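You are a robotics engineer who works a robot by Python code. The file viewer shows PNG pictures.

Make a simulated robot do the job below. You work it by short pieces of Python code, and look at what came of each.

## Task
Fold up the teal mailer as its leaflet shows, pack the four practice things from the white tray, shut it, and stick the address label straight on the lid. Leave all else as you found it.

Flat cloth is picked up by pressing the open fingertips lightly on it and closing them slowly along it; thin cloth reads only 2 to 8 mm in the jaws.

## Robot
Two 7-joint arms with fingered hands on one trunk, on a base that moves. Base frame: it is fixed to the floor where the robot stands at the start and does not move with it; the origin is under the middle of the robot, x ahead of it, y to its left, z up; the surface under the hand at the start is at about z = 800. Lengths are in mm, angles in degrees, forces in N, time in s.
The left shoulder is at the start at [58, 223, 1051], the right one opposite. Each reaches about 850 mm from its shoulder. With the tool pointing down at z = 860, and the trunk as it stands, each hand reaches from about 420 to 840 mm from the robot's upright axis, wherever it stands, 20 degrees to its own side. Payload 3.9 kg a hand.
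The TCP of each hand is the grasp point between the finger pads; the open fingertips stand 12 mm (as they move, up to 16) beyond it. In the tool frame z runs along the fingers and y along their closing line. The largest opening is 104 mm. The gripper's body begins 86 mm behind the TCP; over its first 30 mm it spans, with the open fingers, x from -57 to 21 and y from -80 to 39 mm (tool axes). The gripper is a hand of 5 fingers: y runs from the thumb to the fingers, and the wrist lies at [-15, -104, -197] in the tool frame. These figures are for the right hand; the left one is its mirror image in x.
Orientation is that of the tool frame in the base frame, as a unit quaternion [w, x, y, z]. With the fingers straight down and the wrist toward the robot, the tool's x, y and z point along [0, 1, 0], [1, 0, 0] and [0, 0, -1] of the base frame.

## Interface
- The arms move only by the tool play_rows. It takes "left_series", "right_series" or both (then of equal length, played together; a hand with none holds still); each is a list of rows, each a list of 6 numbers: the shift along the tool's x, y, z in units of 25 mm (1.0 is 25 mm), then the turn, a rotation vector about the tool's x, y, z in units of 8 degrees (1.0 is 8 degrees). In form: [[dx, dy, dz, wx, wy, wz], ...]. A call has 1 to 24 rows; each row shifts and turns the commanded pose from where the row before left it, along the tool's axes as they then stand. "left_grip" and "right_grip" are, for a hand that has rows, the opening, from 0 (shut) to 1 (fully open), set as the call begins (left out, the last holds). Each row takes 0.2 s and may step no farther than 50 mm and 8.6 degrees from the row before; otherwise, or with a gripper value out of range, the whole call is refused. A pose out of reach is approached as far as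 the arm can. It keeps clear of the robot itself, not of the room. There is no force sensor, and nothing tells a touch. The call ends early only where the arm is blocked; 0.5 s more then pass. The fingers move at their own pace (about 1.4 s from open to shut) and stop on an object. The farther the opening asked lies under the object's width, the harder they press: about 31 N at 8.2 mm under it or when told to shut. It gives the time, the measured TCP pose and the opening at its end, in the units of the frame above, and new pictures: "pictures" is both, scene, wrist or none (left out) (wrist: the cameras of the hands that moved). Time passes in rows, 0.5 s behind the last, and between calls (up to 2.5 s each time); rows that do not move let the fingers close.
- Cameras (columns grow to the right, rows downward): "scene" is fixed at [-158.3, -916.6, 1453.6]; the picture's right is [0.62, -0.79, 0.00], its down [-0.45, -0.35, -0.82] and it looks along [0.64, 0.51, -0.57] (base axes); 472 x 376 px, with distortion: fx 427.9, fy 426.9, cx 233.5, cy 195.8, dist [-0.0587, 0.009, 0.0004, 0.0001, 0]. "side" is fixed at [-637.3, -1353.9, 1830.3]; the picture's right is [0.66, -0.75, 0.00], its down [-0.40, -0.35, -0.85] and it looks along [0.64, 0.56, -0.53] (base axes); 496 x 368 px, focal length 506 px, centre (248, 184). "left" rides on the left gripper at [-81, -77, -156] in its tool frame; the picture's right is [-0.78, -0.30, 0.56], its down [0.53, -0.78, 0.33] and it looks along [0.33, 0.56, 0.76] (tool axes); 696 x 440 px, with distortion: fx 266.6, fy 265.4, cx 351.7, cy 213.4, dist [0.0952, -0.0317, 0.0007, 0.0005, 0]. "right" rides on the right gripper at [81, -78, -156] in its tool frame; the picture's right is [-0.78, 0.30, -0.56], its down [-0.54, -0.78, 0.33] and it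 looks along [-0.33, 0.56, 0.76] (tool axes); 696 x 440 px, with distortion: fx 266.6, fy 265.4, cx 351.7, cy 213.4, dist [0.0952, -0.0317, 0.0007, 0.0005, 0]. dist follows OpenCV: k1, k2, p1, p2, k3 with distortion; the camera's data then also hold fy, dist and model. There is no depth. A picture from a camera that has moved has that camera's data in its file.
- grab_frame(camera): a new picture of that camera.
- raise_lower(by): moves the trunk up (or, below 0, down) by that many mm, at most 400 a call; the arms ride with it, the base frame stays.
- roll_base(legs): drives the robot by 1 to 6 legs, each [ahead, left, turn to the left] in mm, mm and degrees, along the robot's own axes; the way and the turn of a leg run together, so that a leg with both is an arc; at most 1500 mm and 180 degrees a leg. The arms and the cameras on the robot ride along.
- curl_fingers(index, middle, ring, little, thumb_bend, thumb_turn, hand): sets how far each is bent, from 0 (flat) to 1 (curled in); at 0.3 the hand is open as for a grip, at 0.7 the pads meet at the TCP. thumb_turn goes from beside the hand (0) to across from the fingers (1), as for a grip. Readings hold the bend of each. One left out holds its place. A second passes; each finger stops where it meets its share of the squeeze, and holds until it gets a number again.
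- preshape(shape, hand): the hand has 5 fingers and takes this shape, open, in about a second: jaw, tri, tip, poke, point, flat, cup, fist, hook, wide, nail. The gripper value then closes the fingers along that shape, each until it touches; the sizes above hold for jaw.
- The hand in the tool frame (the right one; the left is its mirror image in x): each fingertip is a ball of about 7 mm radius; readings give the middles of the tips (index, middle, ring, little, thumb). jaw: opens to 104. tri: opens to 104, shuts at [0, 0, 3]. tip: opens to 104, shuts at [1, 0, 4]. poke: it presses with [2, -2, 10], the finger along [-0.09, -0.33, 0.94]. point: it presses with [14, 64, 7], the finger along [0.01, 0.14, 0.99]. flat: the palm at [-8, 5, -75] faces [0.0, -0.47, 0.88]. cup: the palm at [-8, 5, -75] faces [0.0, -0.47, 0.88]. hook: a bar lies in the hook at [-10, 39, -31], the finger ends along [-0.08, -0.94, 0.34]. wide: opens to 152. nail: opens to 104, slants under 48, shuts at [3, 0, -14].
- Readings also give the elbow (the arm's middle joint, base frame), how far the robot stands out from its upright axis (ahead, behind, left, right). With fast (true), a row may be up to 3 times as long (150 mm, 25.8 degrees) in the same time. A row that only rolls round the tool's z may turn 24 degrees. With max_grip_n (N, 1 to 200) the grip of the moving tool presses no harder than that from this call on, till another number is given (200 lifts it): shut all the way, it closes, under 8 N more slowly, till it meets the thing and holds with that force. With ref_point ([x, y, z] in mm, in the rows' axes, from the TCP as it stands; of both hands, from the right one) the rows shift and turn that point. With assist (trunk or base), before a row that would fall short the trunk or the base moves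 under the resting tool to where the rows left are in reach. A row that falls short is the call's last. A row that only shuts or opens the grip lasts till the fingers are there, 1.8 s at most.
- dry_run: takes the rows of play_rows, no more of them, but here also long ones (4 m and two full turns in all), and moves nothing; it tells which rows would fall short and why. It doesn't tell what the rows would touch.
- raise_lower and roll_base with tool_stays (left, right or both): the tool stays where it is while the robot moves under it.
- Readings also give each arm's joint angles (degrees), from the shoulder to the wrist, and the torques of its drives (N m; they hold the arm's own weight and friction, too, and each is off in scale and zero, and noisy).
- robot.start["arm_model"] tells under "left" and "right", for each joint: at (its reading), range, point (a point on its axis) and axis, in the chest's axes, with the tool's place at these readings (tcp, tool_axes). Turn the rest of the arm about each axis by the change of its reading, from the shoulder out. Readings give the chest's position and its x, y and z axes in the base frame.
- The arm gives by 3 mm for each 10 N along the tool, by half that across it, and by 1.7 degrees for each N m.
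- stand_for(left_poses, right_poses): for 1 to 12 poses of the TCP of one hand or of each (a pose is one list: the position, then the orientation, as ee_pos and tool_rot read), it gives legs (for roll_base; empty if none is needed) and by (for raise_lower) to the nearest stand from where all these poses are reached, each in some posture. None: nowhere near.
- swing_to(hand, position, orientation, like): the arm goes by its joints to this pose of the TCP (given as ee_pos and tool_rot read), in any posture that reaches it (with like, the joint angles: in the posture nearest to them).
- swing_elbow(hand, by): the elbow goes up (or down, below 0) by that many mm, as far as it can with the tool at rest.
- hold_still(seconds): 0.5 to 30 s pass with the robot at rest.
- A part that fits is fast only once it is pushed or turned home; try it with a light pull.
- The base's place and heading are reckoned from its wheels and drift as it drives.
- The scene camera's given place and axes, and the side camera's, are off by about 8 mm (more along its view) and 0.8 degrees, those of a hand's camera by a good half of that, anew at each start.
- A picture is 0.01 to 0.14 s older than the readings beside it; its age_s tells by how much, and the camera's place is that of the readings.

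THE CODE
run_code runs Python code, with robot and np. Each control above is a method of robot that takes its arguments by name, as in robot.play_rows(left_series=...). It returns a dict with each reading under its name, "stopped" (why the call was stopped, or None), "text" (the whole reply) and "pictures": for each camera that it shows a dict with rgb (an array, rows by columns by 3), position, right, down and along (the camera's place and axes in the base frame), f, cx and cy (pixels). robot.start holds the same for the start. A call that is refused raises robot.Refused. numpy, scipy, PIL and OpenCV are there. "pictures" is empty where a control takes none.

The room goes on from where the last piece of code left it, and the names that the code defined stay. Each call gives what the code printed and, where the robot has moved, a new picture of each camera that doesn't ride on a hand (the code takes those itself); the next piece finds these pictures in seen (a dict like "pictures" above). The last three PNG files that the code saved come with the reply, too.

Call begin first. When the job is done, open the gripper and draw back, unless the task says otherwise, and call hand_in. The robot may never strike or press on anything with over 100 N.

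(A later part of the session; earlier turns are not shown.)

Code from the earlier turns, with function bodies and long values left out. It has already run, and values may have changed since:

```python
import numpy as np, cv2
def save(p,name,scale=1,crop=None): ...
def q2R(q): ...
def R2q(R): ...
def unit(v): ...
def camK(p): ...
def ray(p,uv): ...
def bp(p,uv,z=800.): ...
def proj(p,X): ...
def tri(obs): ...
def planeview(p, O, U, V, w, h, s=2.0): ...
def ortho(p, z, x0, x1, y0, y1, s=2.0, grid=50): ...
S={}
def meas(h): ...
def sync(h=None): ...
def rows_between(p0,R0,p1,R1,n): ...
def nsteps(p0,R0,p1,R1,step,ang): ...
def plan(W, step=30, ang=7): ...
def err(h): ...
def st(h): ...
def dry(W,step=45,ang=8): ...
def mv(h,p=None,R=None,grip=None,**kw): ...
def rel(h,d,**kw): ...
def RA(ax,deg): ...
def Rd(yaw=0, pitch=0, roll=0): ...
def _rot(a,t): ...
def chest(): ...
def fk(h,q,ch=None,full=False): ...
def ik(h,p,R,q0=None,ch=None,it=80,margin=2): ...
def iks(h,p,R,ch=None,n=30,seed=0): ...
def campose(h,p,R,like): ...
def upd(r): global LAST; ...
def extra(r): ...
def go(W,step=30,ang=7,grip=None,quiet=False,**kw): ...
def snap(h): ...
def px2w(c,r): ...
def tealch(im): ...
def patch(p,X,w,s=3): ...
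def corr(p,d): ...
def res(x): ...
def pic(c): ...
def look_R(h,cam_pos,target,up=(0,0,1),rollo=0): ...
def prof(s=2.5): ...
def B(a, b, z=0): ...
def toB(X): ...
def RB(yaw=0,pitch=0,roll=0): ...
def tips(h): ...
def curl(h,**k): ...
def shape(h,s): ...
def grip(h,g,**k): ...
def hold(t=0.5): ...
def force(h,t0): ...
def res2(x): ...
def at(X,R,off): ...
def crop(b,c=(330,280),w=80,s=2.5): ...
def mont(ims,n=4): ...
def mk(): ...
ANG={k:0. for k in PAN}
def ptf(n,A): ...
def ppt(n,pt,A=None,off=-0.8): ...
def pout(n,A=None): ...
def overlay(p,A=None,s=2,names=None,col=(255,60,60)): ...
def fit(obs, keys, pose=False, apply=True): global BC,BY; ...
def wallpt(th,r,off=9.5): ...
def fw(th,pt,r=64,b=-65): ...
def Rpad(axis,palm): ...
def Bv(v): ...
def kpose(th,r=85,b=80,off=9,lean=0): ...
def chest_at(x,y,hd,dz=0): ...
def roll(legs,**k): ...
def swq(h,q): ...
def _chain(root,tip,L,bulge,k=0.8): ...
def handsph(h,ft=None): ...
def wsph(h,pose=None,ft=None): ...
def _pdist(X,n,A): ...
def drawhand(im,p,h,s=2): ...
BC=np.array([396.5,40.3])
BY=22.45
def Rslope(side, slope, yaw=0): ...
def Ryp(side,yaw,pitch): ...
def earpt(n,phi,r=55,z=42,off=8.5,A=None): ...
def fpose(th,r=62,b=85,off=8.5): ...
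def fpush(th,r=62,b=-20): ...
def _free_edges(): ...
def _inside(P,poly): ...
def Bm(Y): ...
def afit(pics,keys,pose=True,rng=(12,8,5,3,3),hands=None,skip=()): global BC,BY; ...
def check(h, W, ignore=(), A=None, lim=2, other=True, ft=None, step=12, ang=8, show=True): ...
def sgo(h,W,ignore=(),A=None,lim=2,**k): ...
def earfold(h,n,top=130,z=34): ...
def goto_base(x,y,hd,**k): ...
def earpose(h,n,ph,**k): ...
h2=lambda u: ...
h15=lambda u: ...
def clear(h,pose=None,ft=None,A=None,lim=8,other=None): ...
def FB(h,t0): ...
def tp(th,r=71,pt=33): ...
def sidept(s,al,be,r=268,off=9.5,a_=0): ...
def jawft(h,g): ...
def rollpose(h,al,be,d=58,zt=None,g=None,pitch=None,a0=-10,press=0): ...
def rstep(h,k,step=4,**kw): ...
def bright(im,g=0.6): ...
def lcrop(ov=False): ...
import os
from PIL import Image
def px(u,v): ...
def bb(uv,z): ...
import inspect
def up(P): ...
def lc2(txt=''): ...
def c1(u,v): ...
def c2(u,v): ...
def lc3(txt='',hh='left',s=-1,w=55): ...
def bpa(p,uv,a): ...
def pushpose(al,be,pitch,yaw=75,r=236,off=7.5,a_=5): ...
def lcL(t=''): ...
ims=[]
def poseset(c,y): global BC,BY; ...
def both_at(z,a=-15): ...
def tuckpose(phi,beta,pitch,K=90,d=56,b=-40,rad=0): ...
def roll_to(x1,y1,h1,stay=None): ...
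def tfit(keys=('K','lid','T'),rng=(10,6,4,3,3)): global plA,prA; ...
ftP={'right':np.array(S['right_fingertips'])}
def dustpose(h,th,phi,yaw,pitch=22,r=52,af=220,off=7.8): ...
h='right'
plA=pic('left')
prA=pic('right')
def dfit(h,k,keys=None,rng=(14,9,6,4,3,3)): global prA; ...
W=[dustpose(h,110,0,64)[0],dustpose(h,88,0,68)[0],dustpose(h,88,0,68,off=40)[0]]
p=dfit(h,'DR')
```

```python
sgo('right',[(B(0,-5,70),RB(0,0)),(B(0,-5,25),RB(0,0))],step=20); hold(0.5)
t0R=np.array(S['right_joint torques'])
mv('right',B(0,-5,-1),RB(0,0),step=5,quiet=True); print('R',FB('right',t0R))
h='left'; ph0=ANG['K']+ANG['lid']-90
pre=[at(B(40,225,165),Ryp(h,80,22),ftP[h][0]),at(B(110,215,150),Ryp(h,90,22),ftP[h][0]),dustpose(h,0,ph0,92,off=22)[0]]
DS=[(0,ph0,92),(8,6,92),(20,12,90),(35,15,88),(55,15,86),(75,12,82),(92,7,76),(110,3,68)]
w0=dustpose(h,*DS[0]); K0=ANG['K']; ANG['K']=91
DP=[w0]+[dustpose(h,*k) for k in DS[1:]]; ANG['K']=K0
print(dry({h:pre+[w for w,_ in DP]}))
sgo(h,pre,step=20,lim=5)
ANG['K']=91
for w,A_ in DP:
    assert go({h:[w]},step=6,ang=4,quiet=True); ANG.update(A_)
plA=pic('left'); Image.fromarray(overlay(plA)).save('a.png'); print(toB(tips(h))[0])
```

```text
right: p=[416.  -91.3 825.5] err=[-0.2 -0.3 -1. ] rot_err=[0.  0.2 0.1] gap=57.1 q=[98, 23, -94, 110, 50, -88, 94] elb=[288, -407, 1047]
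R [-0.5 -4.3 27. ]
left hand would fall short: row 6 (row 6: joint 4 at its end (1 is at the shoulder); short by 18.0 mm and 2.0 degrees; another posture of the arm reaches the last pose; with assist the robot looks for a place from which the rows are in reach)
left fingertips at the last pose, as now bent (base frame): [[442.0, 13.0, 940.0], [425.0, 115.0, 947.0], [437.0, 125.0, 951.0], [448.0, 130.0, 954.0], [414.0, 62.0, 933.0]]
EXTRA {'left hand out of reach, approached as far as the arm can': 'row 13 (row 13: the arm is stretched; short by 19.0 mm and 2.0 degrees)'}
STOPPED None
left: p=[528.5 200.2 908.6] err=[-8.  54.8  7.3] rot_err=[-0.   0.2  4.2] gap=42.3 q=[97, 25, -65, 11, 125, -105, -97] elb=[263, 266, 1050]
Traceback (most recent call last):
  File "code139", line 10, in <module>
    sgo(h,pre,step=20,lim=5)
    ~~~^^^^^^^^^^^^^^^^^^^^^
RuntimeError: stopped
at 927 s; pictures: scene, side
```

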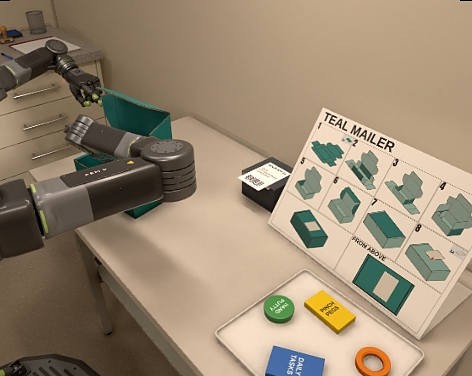

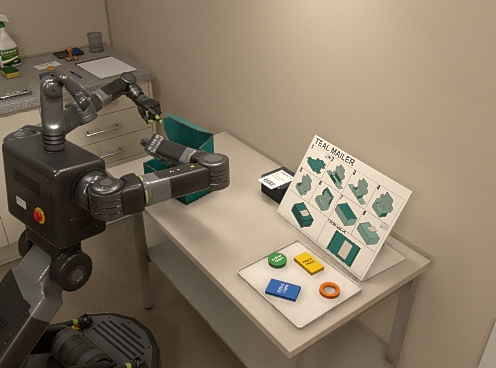

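```python
ANG['K']=K0
roll_to(-70,-70,-8,'both')
mv('right',B(0,-5,-1),RB(0,0),step=5,quiet=True); st('right'); st('left')
tfit(('K','lid','T'))
ph0=ANG['K']+ANG['lid']-90; K0=ANG['K']
pre=[at(B(110,215,150),Ryp(h,90,22),ftP[h][0]),dustpose(h,0,ph0,92,off=22)[0]]
DS[0]=(0,ph0,92); w0=dustpose(h,*DS[0]); ANG['K']=91
DP=[w0]+[dustpose(h,*k) for k in DS[1:]]; ANG['K']=K0
r=dry({h:pre+[w for w,_ in DP]}); print(r)
assert 'short' not in str(r)
sgo(h,pre,step=20,lim=5)
ANG['K']=91
for w,A_ in DP:
    assert go({h:[w]},step=6,ang=4,quiet=True); ANG.update(A_)
plA=pic('left'); Image.fromarray(overlay(plA)).save('a.png'); print(toB(tips(h))[0])
```

```text
roll None {} [-69.5, -68.0, -8.0]
right: p=[421.2 -88.4 814.1] err=[ 5.   2.6 13.6] rot_err=[ 0.6 -0.7 -0.2] gap=54.9 q=[96, 14, -95, 106, 48, -84, 91] elb=[264, -398, 1035]
left: p=[530.  200.9 908.8] err=[ 0.5  0.8 -0.4] rot_err=[ 0.   0.1 -0. ] gap=42.3 q=[85, 56, -62, 56, 133, -91, -80] elb=[245, 374, 1016]
{'K': 90.4, 'lid': 1.1, 'T': 62.3} [418.8 -83.3] -1.8 med 0.51 n 172
every row is in reach
left fingertips at the last pose, as now bent (base frame): [[442.0, 16.0, 942.0], [425.0, 119.0, 949.0], [437.0, 128.0, 953.0], [448.0, 134.0, 956.0], [414.0, 66.0, 934.0]]
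left: p=[535.5 150.6 900.2] err=[ 1.5  1.6 -1.1] rot_err=[-0.   0.1 -0.1] gap=42.3 q=[84, 51, -61, 58, 131, -88, -79] elb=[260, 354, 1006]
[ 17.3  94.5 151.4]
at 943 s; pictures: scene, side, a.png
```

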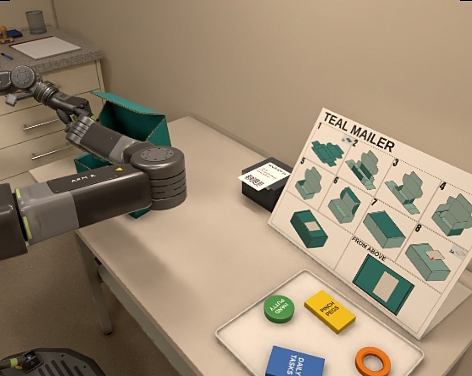

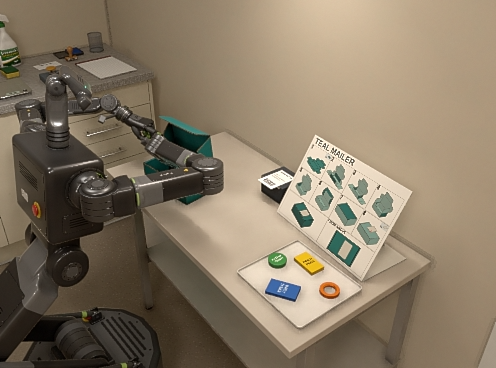

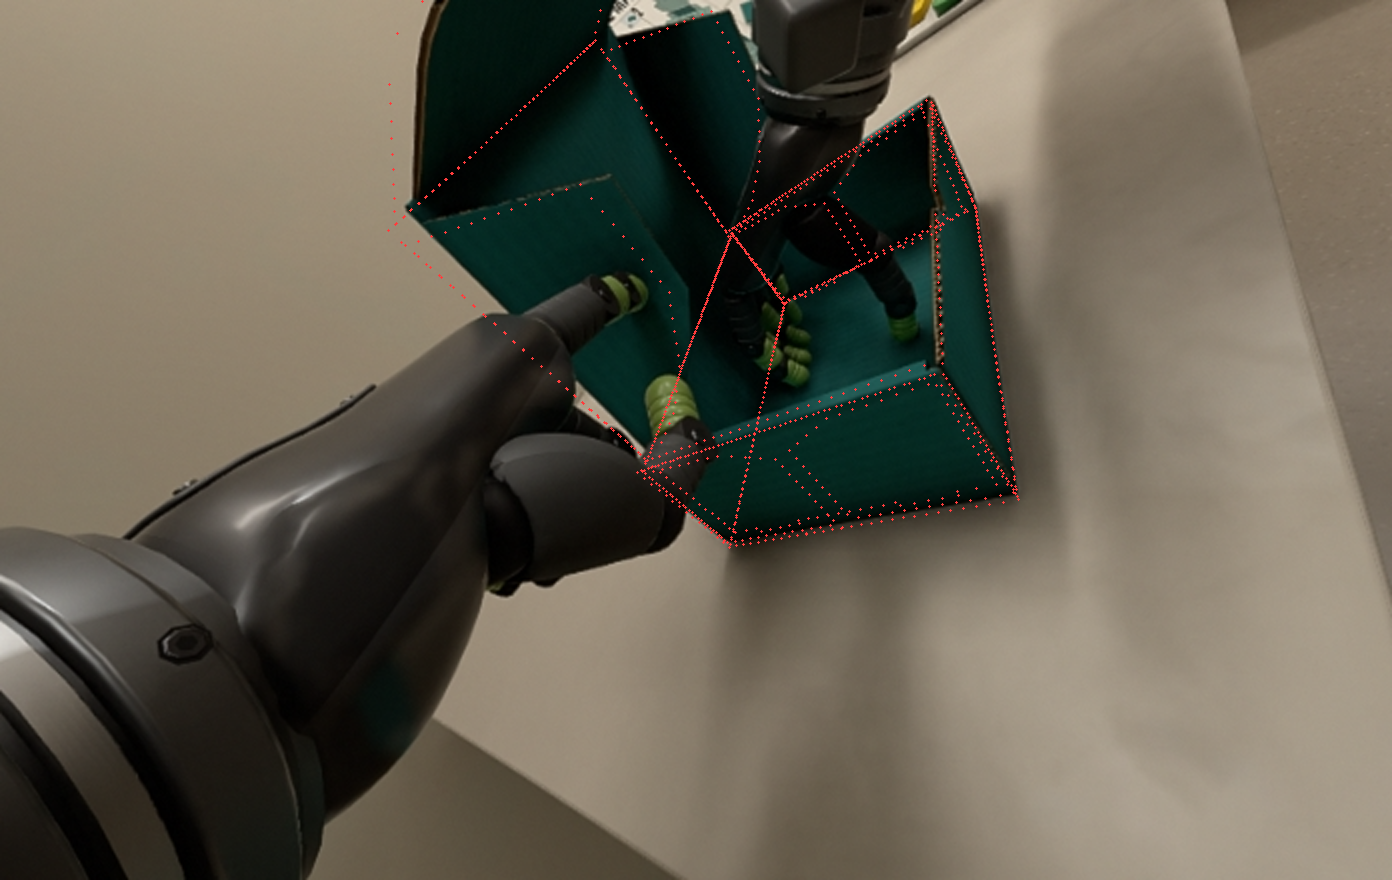

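```python
ANG.update(lid=5,DL=112)
tfit(('K','lid','DL'),rng=(16,10,6,4,3)); ANG['K']=91
for k in [(122,3,63),(134,1,58)]:
    w,A_=dustpose(h,*k); assert go({h:[w]},step=5,ang=4,quiet=True); ANG.update(A_)
print(toB(tips(h))[0])
p=dfit(h,'DL',keys=('lid','DL')); Image.fromarray(overlay(p)).save('a.png')
W=[dustpose(h,110,2,64)[0],dustpose(h,88,2,68)[0],dustpose(h,88,2,68,off=40)[0]]
assert go({h:W},step=8,ang=4,quiet=True); ANG.update(DL=94,lid=2)
p=dfit(h,'DL'); Image.fromarray(overlay(p)).save('b.png')
```

```text
{'K': 93.5, 'lid': 2.7, 'DL': 106.5} [418.3 -87.5] -1.91 med 0.48 n 121
[ 27.2  72.6 155.2]
{'lid': -1.1, 'DL': 144.0} [418.3 -87.5] -1.91 med 1.0 n 84
{'K': 91.0, 'lid': -0.6, 'DL': 89.5} [418.3 -87.5] -1.91 med 0.5 n 89
at 948 s; pictures: scene, side, a.png, b.png
```

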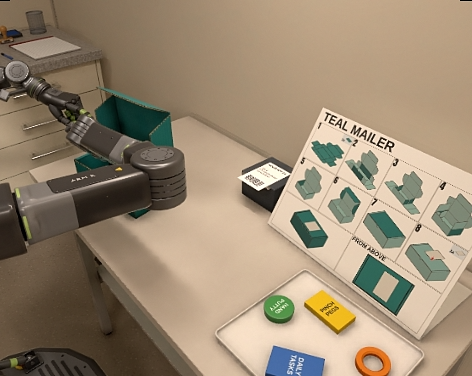

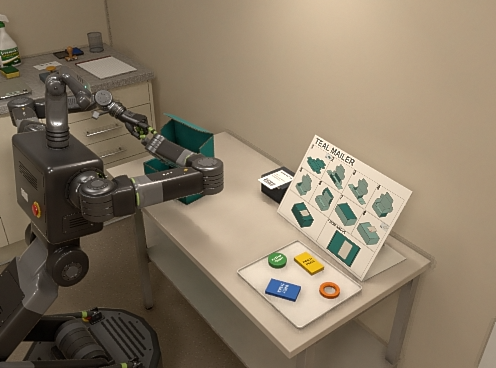

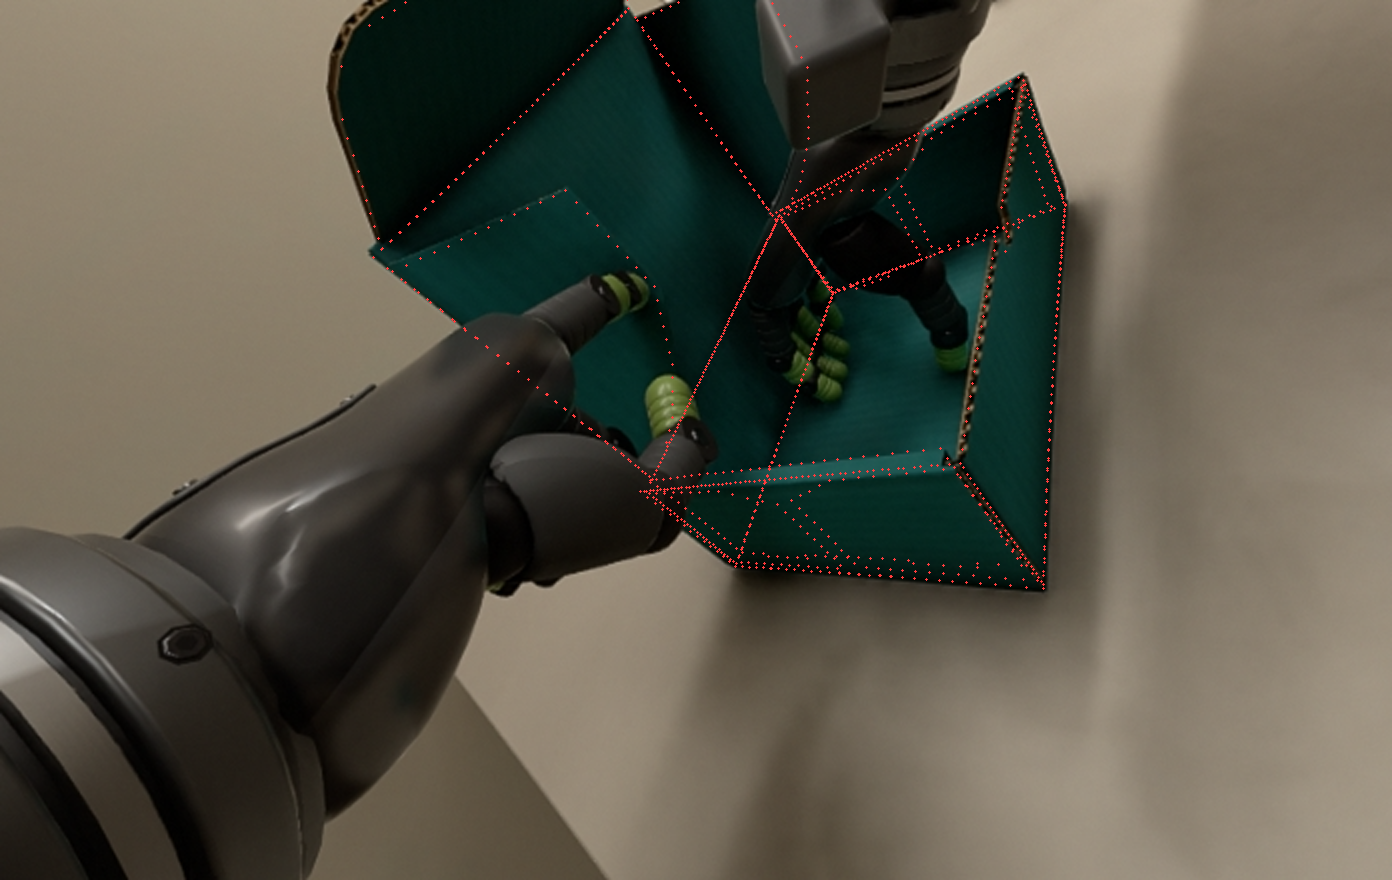

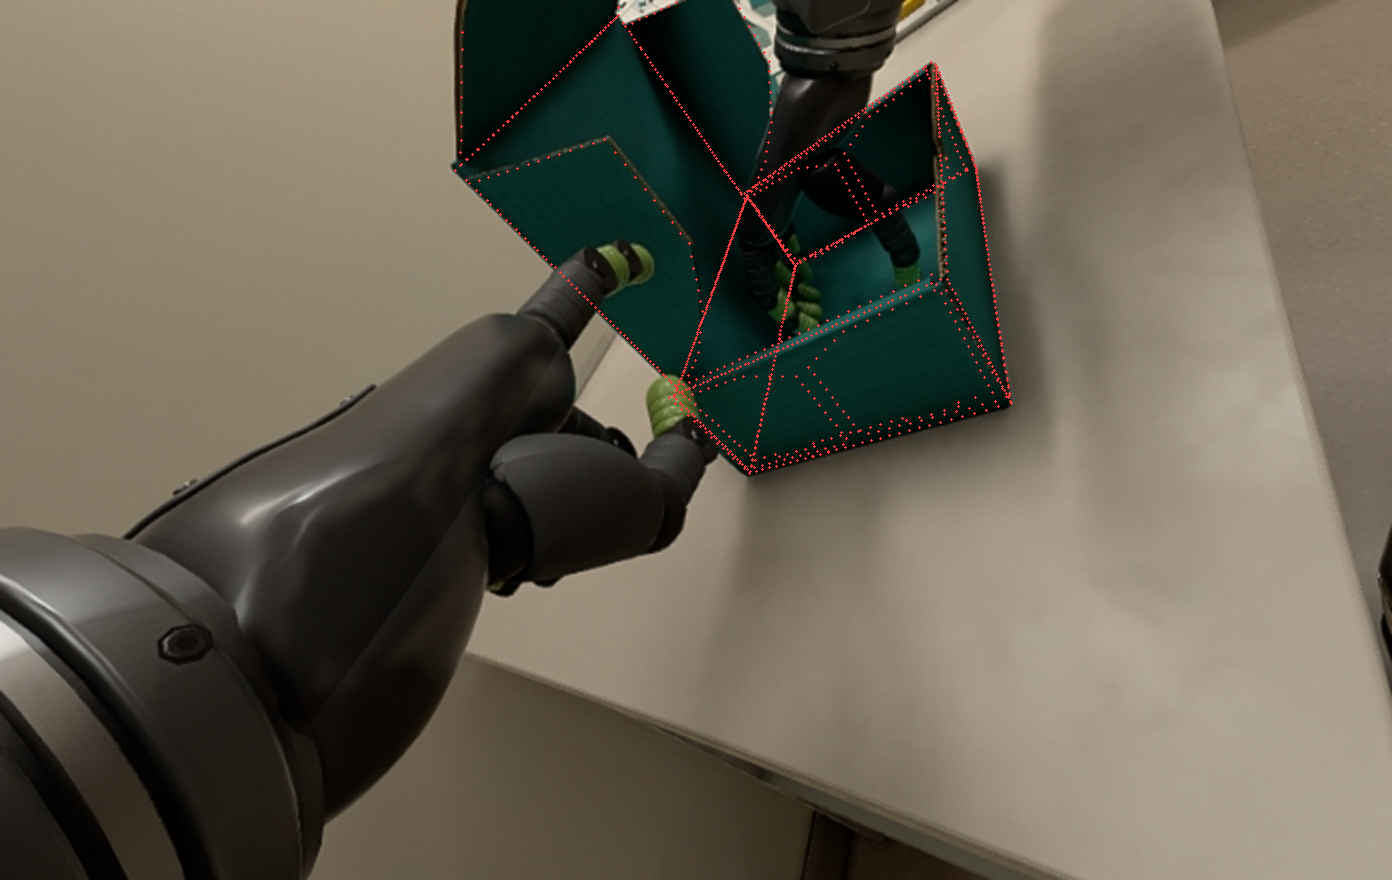

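```python
print(S['left_bend'],S['left_shape'])
sgo('left',[(B(-60,210,170),RB(-55,25))],step=20,ignore=('DL:index',))
shape('left','jaw'); grip('left',0.55)
sgo('right',[(B(0,-5,35),RB(0,0)),(B(-25,-10,115),RB(0,3)),(B(-110,-130,190),RB(10,35))],step=22,ignore=('base:','table:','F:thumb'))
sgo('left',[(B(-110,170,190),RB(-10,35))],step=22)
tfit(('F','K','lid','T','DR','DL')); Image.fromarray(overlay(plA)).save('a.png'); Image.fromarray(overlay(prA)).save('b.png')
```

```text
[0.0, 1.0, 1.0, 1.0, 0.98, 0.87] fingers
left: p=[365.6 125.5 971.1] err=[ 0.3  1.1 -0.4] rot_err=[ 0.1 -0.3 -0.1] gap=51.4 q=[75, 97, -56, 130, 120, -36, -25] elb=[47, 470, 1075]
EXTRA {'right hand out of reach, approached as far as the arm can': 'row 12 (row 12: joint 4 at its end (1 is at the shoulder); short by 18.0 mm and 4.0 degrees)'}
STOPPED None
right: p=[ 339.  -172.9  965.1] err=[ 35.   40.9 -26.4] rot_err=[-0.5 11.6 -3.4] gap=57.8 q=[110, 35, -86, 144, 43, -95, 95] elb=[207, -504, 1108]
Traceback (most recent call last):
  File "code142", line 4, in <module>
    sgo('right',[(B(0,-5,35),RB(0,0)),(B(-25,-10,115),RB(0,3)),(B(-110,-130,190),RB(10,35))],step=22,ignore=('base:','table:','F:thumb'))
    ~~~^^^^^^^^^^^^^^^^^^^^^^^^^^^^^^^^^^^^^^^^^^^^^^^^^^^^^^^^^^^^^^^^^^^^^^^^^^^^^^^^^^^^^^^^^^^^^^^^^^^^^^^^^^^^^^^^^^^^^^^^^^^^^^^^^^
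RuntimeError: stopped
at 956 s; pictures: scene, side
```

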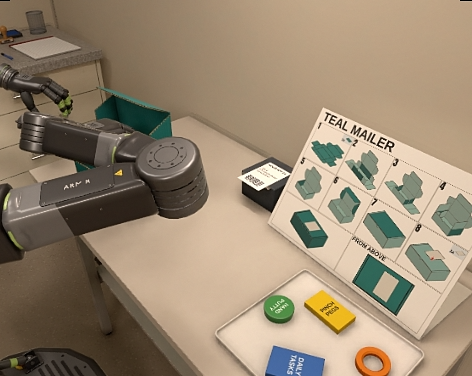

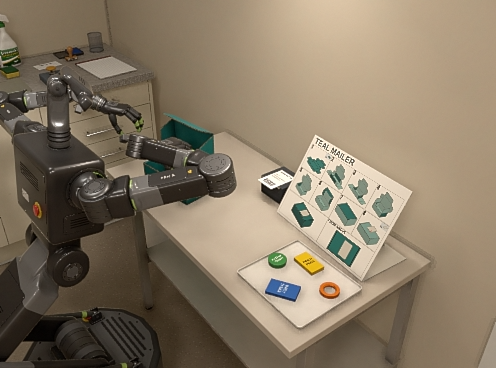

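```python
roll([[-100,0,0]]); sync()
sgo('left',[(B(-130,180,190),RB(-15,30))],step=22)
sgo('right',[(B(-140,-170,190),RB(15,28))],step=22)
tfit(('F','K','lid','T','DR','DL')); Image.fromarray(overlay(plA)).save('a.png'); Image.fromarray(overlay(prA)).save('b.png')
```

```text
roll None {} [-170.7, -59.2, -8.1]
EXTRA {'left hand out of reach, approached as far as the arm can': 'row 5 (row 5: joint 4 at its end (1 is at the shoulder); short by 8.0 mm and 6.0 degrees)'}
STOPPED None
left: p=[286.6 112.3 985.7] err=[-7.7 15.6 -5.8] rot_err=[  1.2   1.5 -14.6] gap=57.6 q=[74, 89, -48, 144, 61, -47, 46] elb=[-15, 477, 1059]
Traceback (most recent call last):
  File "code143", line 2, in <module>
    sgo('left',[(B(-130,180,190),RB(-15,30))],step=22)
    ~~~^^^^^^^^^^^^^^^^^^^^^^^^^^^^^^^^^^^^^^^^^^^^^^^
RuntimeError: stopped
at 960 s; pictures: scene, side
```

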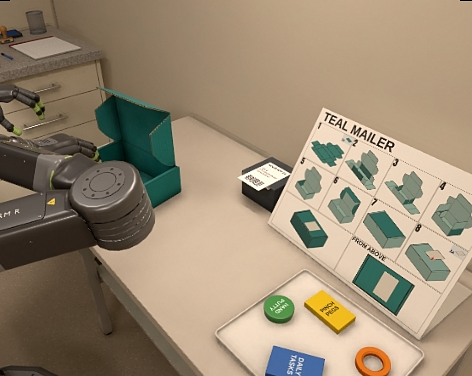

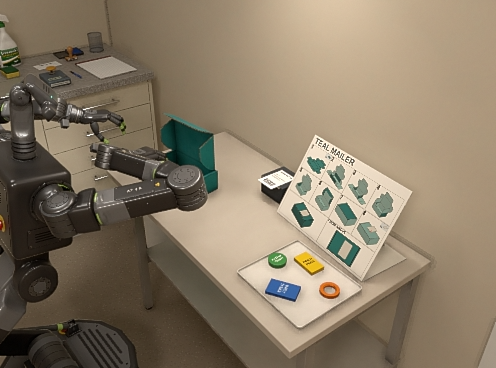

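```python
sgo('right',[(B(-110,-160,170),RB(15,18))],step=22)
tfit(('F','K','lid','T','DR','DL')); Image.fromarray(overlay(plA)).save('a.png'); Image.fromarray(overlay(prA)).save('b.png'); print(toB(plA['position']),toB(prA['position']))
```

```text
right: p=[ 304.8 -244.8  971.2] err=[ 1.8 -1.1 -0.3] rot_err=[-0.   0.2 -0.1] gap=57.8 q=[111, 55, -86, 130, 57, -66, 62] elb=[19, -568, 1092]
{'F': 88.8, 'K': 88.1, 'lid': 4.0, 'T': 59.9, 'DR': 89.9, 'DL': 90.9} [416.3 -87.4] -1.87 med 0.09 n 315
[-302.9  195.9  282.2] [-250.6 -110.6  298.1]
at 961 s; pictures: scene, side, a.png, b.png
```

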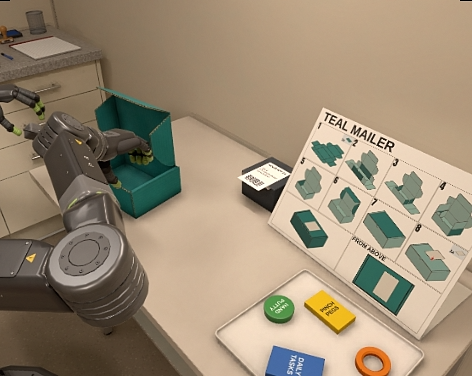

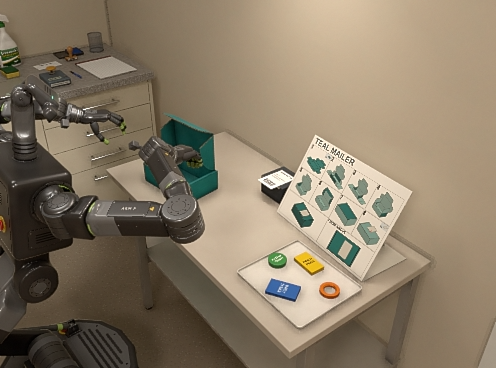

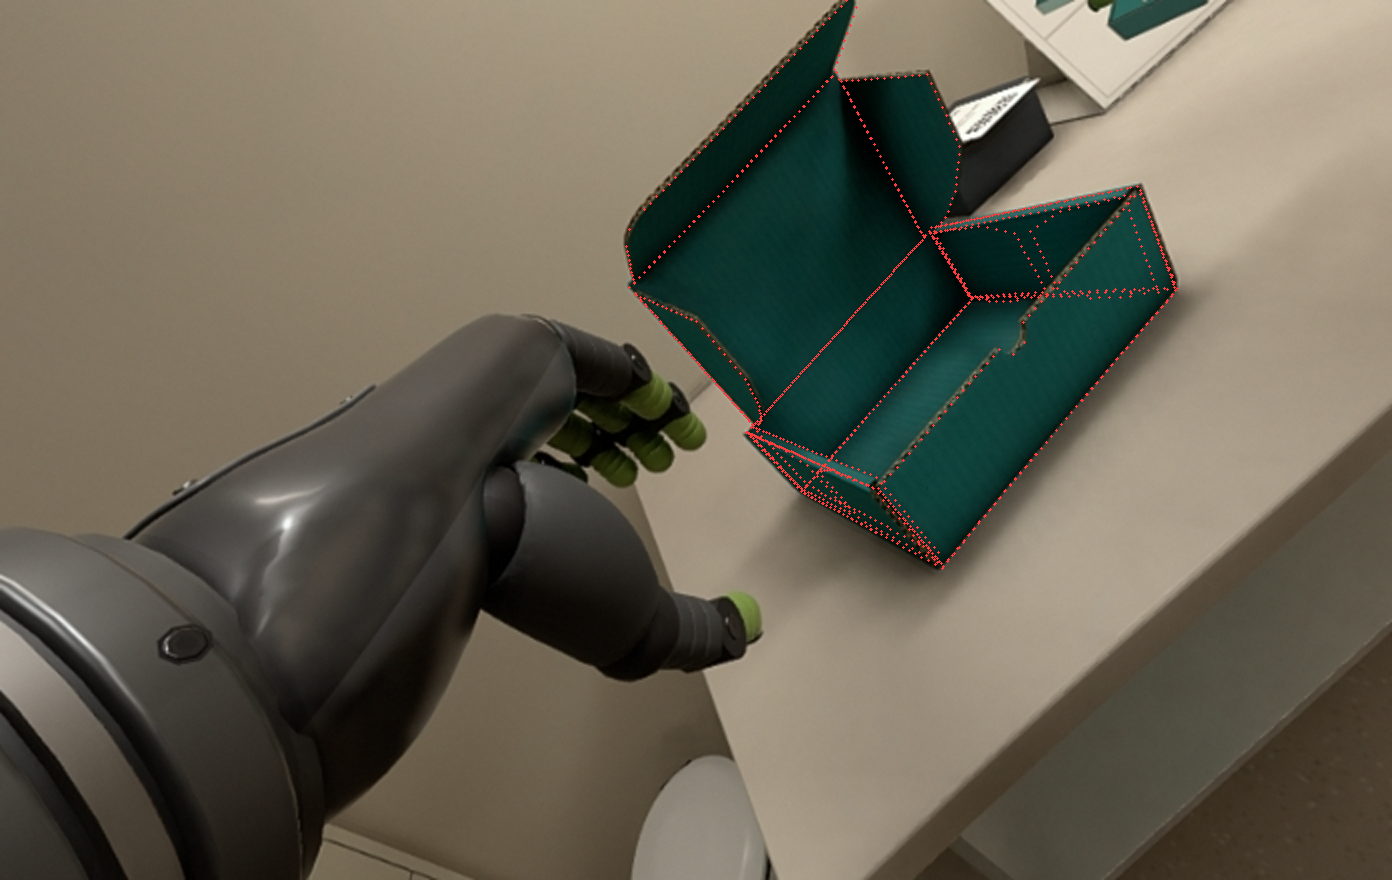

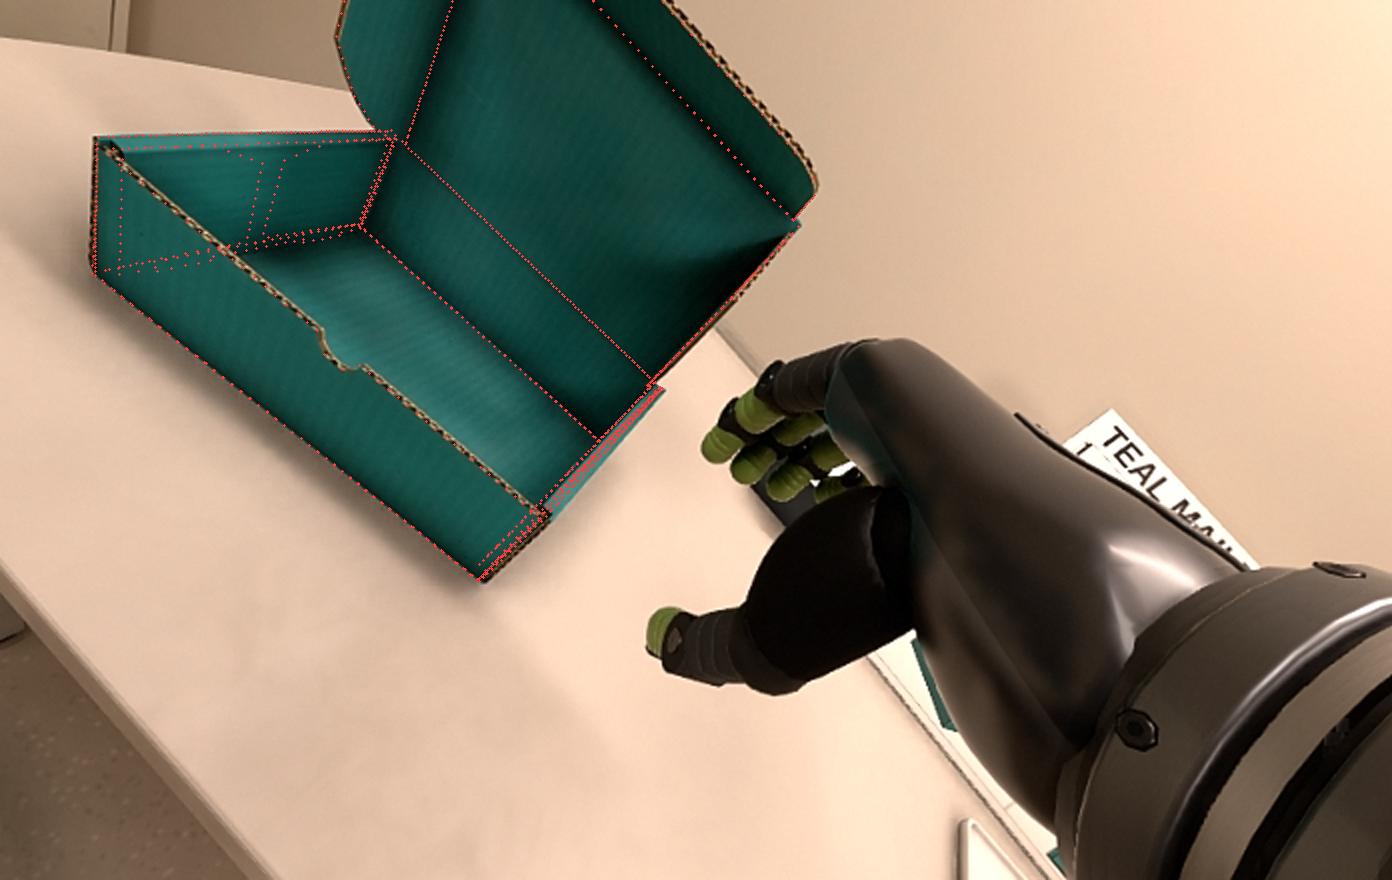

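```python
BOX0=(BC.copy(),BY)
sgo('right',[(B(-110,-170,200),RB(10,10))],step=22)
roll_to(-180,-490,-11); st('left'); st('right')
views=[]
for p_,R_ in [((280,-760,980),Rd(-10,5)),((340,-800,960),Rd(20,0))]:
    sgo('right',[(np.array(p_,float),R_)],step=25); views.append(pic('right'))
save(views[0],'a.png',2); save(views[1],'b.png',2); save(pic('left'),'l.png',2)
```

```text
right: p=[ 302.6 -255.2  999.6] err=[ 1.8 -1.4 -1.9] rot_err=[-0.1  0.1 -0.2] gap=57.8 q=[116, 51, -83, 123, 70, -75, 60] elb=[32, -553, 1117]
roll None {} [-179.3, -478.2, -10.9]
left: p=[ 287.4 -329.1  984.8] err=[0. 0. 0.] rot_err=[0. 0. 0.] gap=57.6 q=[74, 89, -48, 144, 62, -47, 45] elb=[4, 50, 1054]
right: p=[ 286.4 -696.7 1001.3] err=[0. 0. 0.] rot_err=[0. 0. 0.] gap=57.8 q=[116, 51, -83, 123, 69, -75, 60] elb=[2, -983, 1118]
right: p=[ 279.1 -761.6  979.7] err=[-0.9 -1.6 -0.3] rot_err=[ 0.   0.  -0.2] gap=57.8 q=[115, 55, -85, 122, 69, -84, 67] elb=[-15, -995, 1107]
right: p=[ 337.8 -802.   960.8] err=[-2.2 -2.   0.8] rot_err=[0.3 0.2 0.2] gap=57.8 q=[108, 55, -83, 98, 89, -67, 14] elb=[-14, -996, 1086]
at 968 s; pictures: scene, side, a.png, b.png, l.png
```

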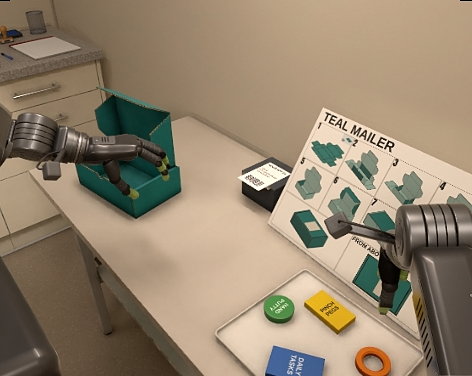

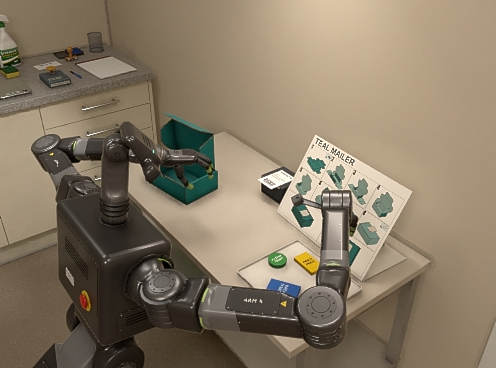

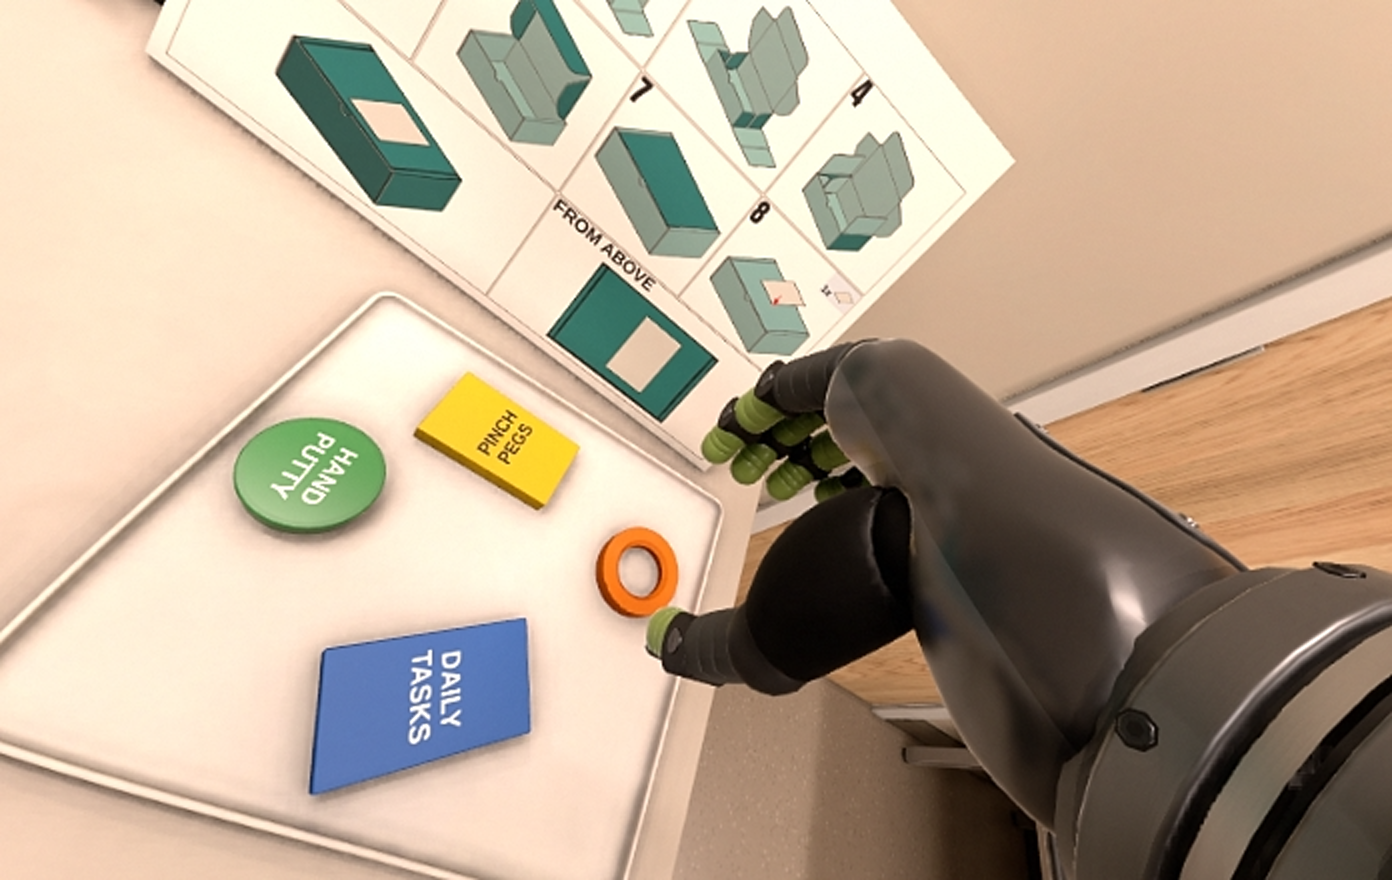

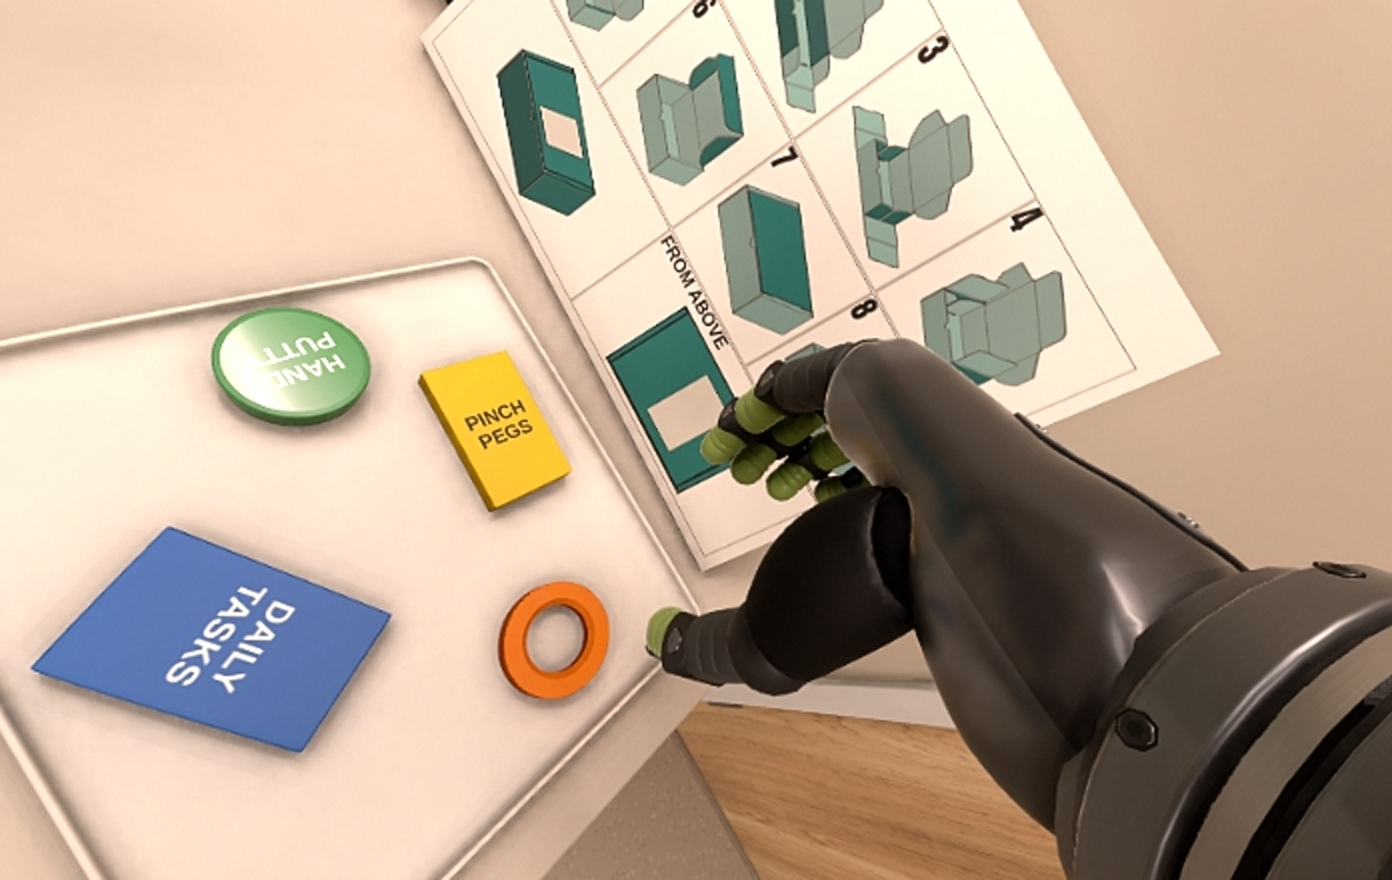

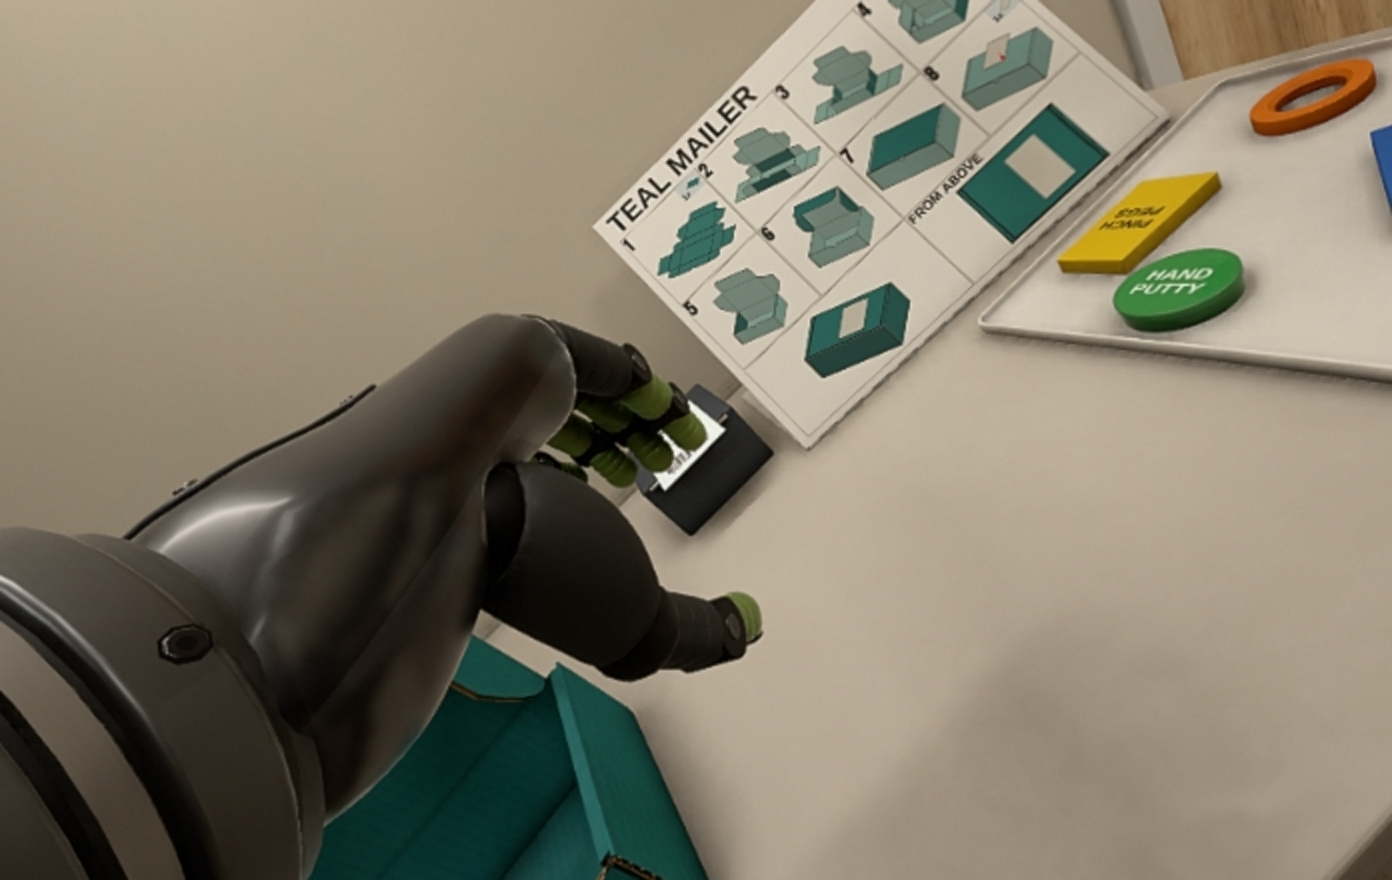

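```python
vL=pic('left'); v0,v1=views
def T3(*obs):
    X,r=tri([(p,(np.array(u,float)-0.5)/2) for p,u in obs]); return X.round(1),np.round(r,1)
pts={'y1':[(v0,(468,373)),(v1,(507,352)),(vL,(1059,262))],'y2':[(v0,(578,448)),(v1,(570,467)),(vL,(1146,181))],'y3':[(v0,(541,503)),(v1,(494,503)),(vL,(1217,172))],'y4':[(v0,(414,432)),(v1,(420,373)),(vL,(1125,260))],
'y3b':[(v0,(541,510)),(v1,(493,513)),(vL,(1221,185))],
'b1':[(v0,(325,650)),(v1,(169,527))],'b2':[(v0,(527,618)),(v1,(390,614))],'b3':[(v0,(530,733)),(v1,(301,752))],'b4':[(v0,(311,794)),(v1,(33,668))],
'trayc':[(v0,(387,292)),(v1,(480,258)),(vL,(980,322))]}
P3={k:T3(*o) for k,o in pts.items()}
for k in P3: print(k,P3[k])
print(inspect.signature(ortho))
for i,v in enumerate((v0,v1,vL)):
    o=ortho(v,817,140,480,-920,-580,2.2,50)
    ims=[o] if i==0 else ims+[o]
Image.fromarray(np.hstack(ims)).save('a.png')
```

```text
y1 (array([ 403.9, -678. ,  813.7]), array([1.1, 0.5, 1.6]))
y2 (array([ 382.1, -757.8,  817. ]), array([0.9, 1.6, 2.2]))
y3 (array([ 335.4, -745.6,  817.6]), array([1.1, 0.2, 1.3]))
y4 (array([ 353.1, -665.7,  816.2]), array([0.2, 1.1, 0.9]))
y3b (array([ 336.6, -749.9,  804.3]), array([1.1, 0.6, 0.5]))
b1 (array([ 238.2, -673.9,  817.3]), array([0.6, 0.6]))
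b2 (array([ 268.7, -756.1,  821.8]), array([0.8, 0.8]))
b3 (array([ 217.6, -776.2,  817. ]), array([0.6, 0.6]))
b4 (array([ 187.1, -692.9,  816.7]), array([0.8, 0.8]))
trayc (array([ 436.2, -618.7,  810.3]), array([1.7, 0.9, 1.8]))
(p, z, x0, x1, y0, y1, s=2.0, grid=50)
at 968 s; pictures: none, as the robot has not moved
```

```python
print(os.getcwd(),[i.shape for i in ims])
Image.fromarray(np.hstack(ims[:2])).save('o0.png'); Image.fromarray(ims[2]).save('o1.png')
```

```text
/workdir/runs/start0 [(748, 748, 3), (748, 748, 3), (748, 748, 3)]
at 968 s; pictures: o0.png, o1.png
```

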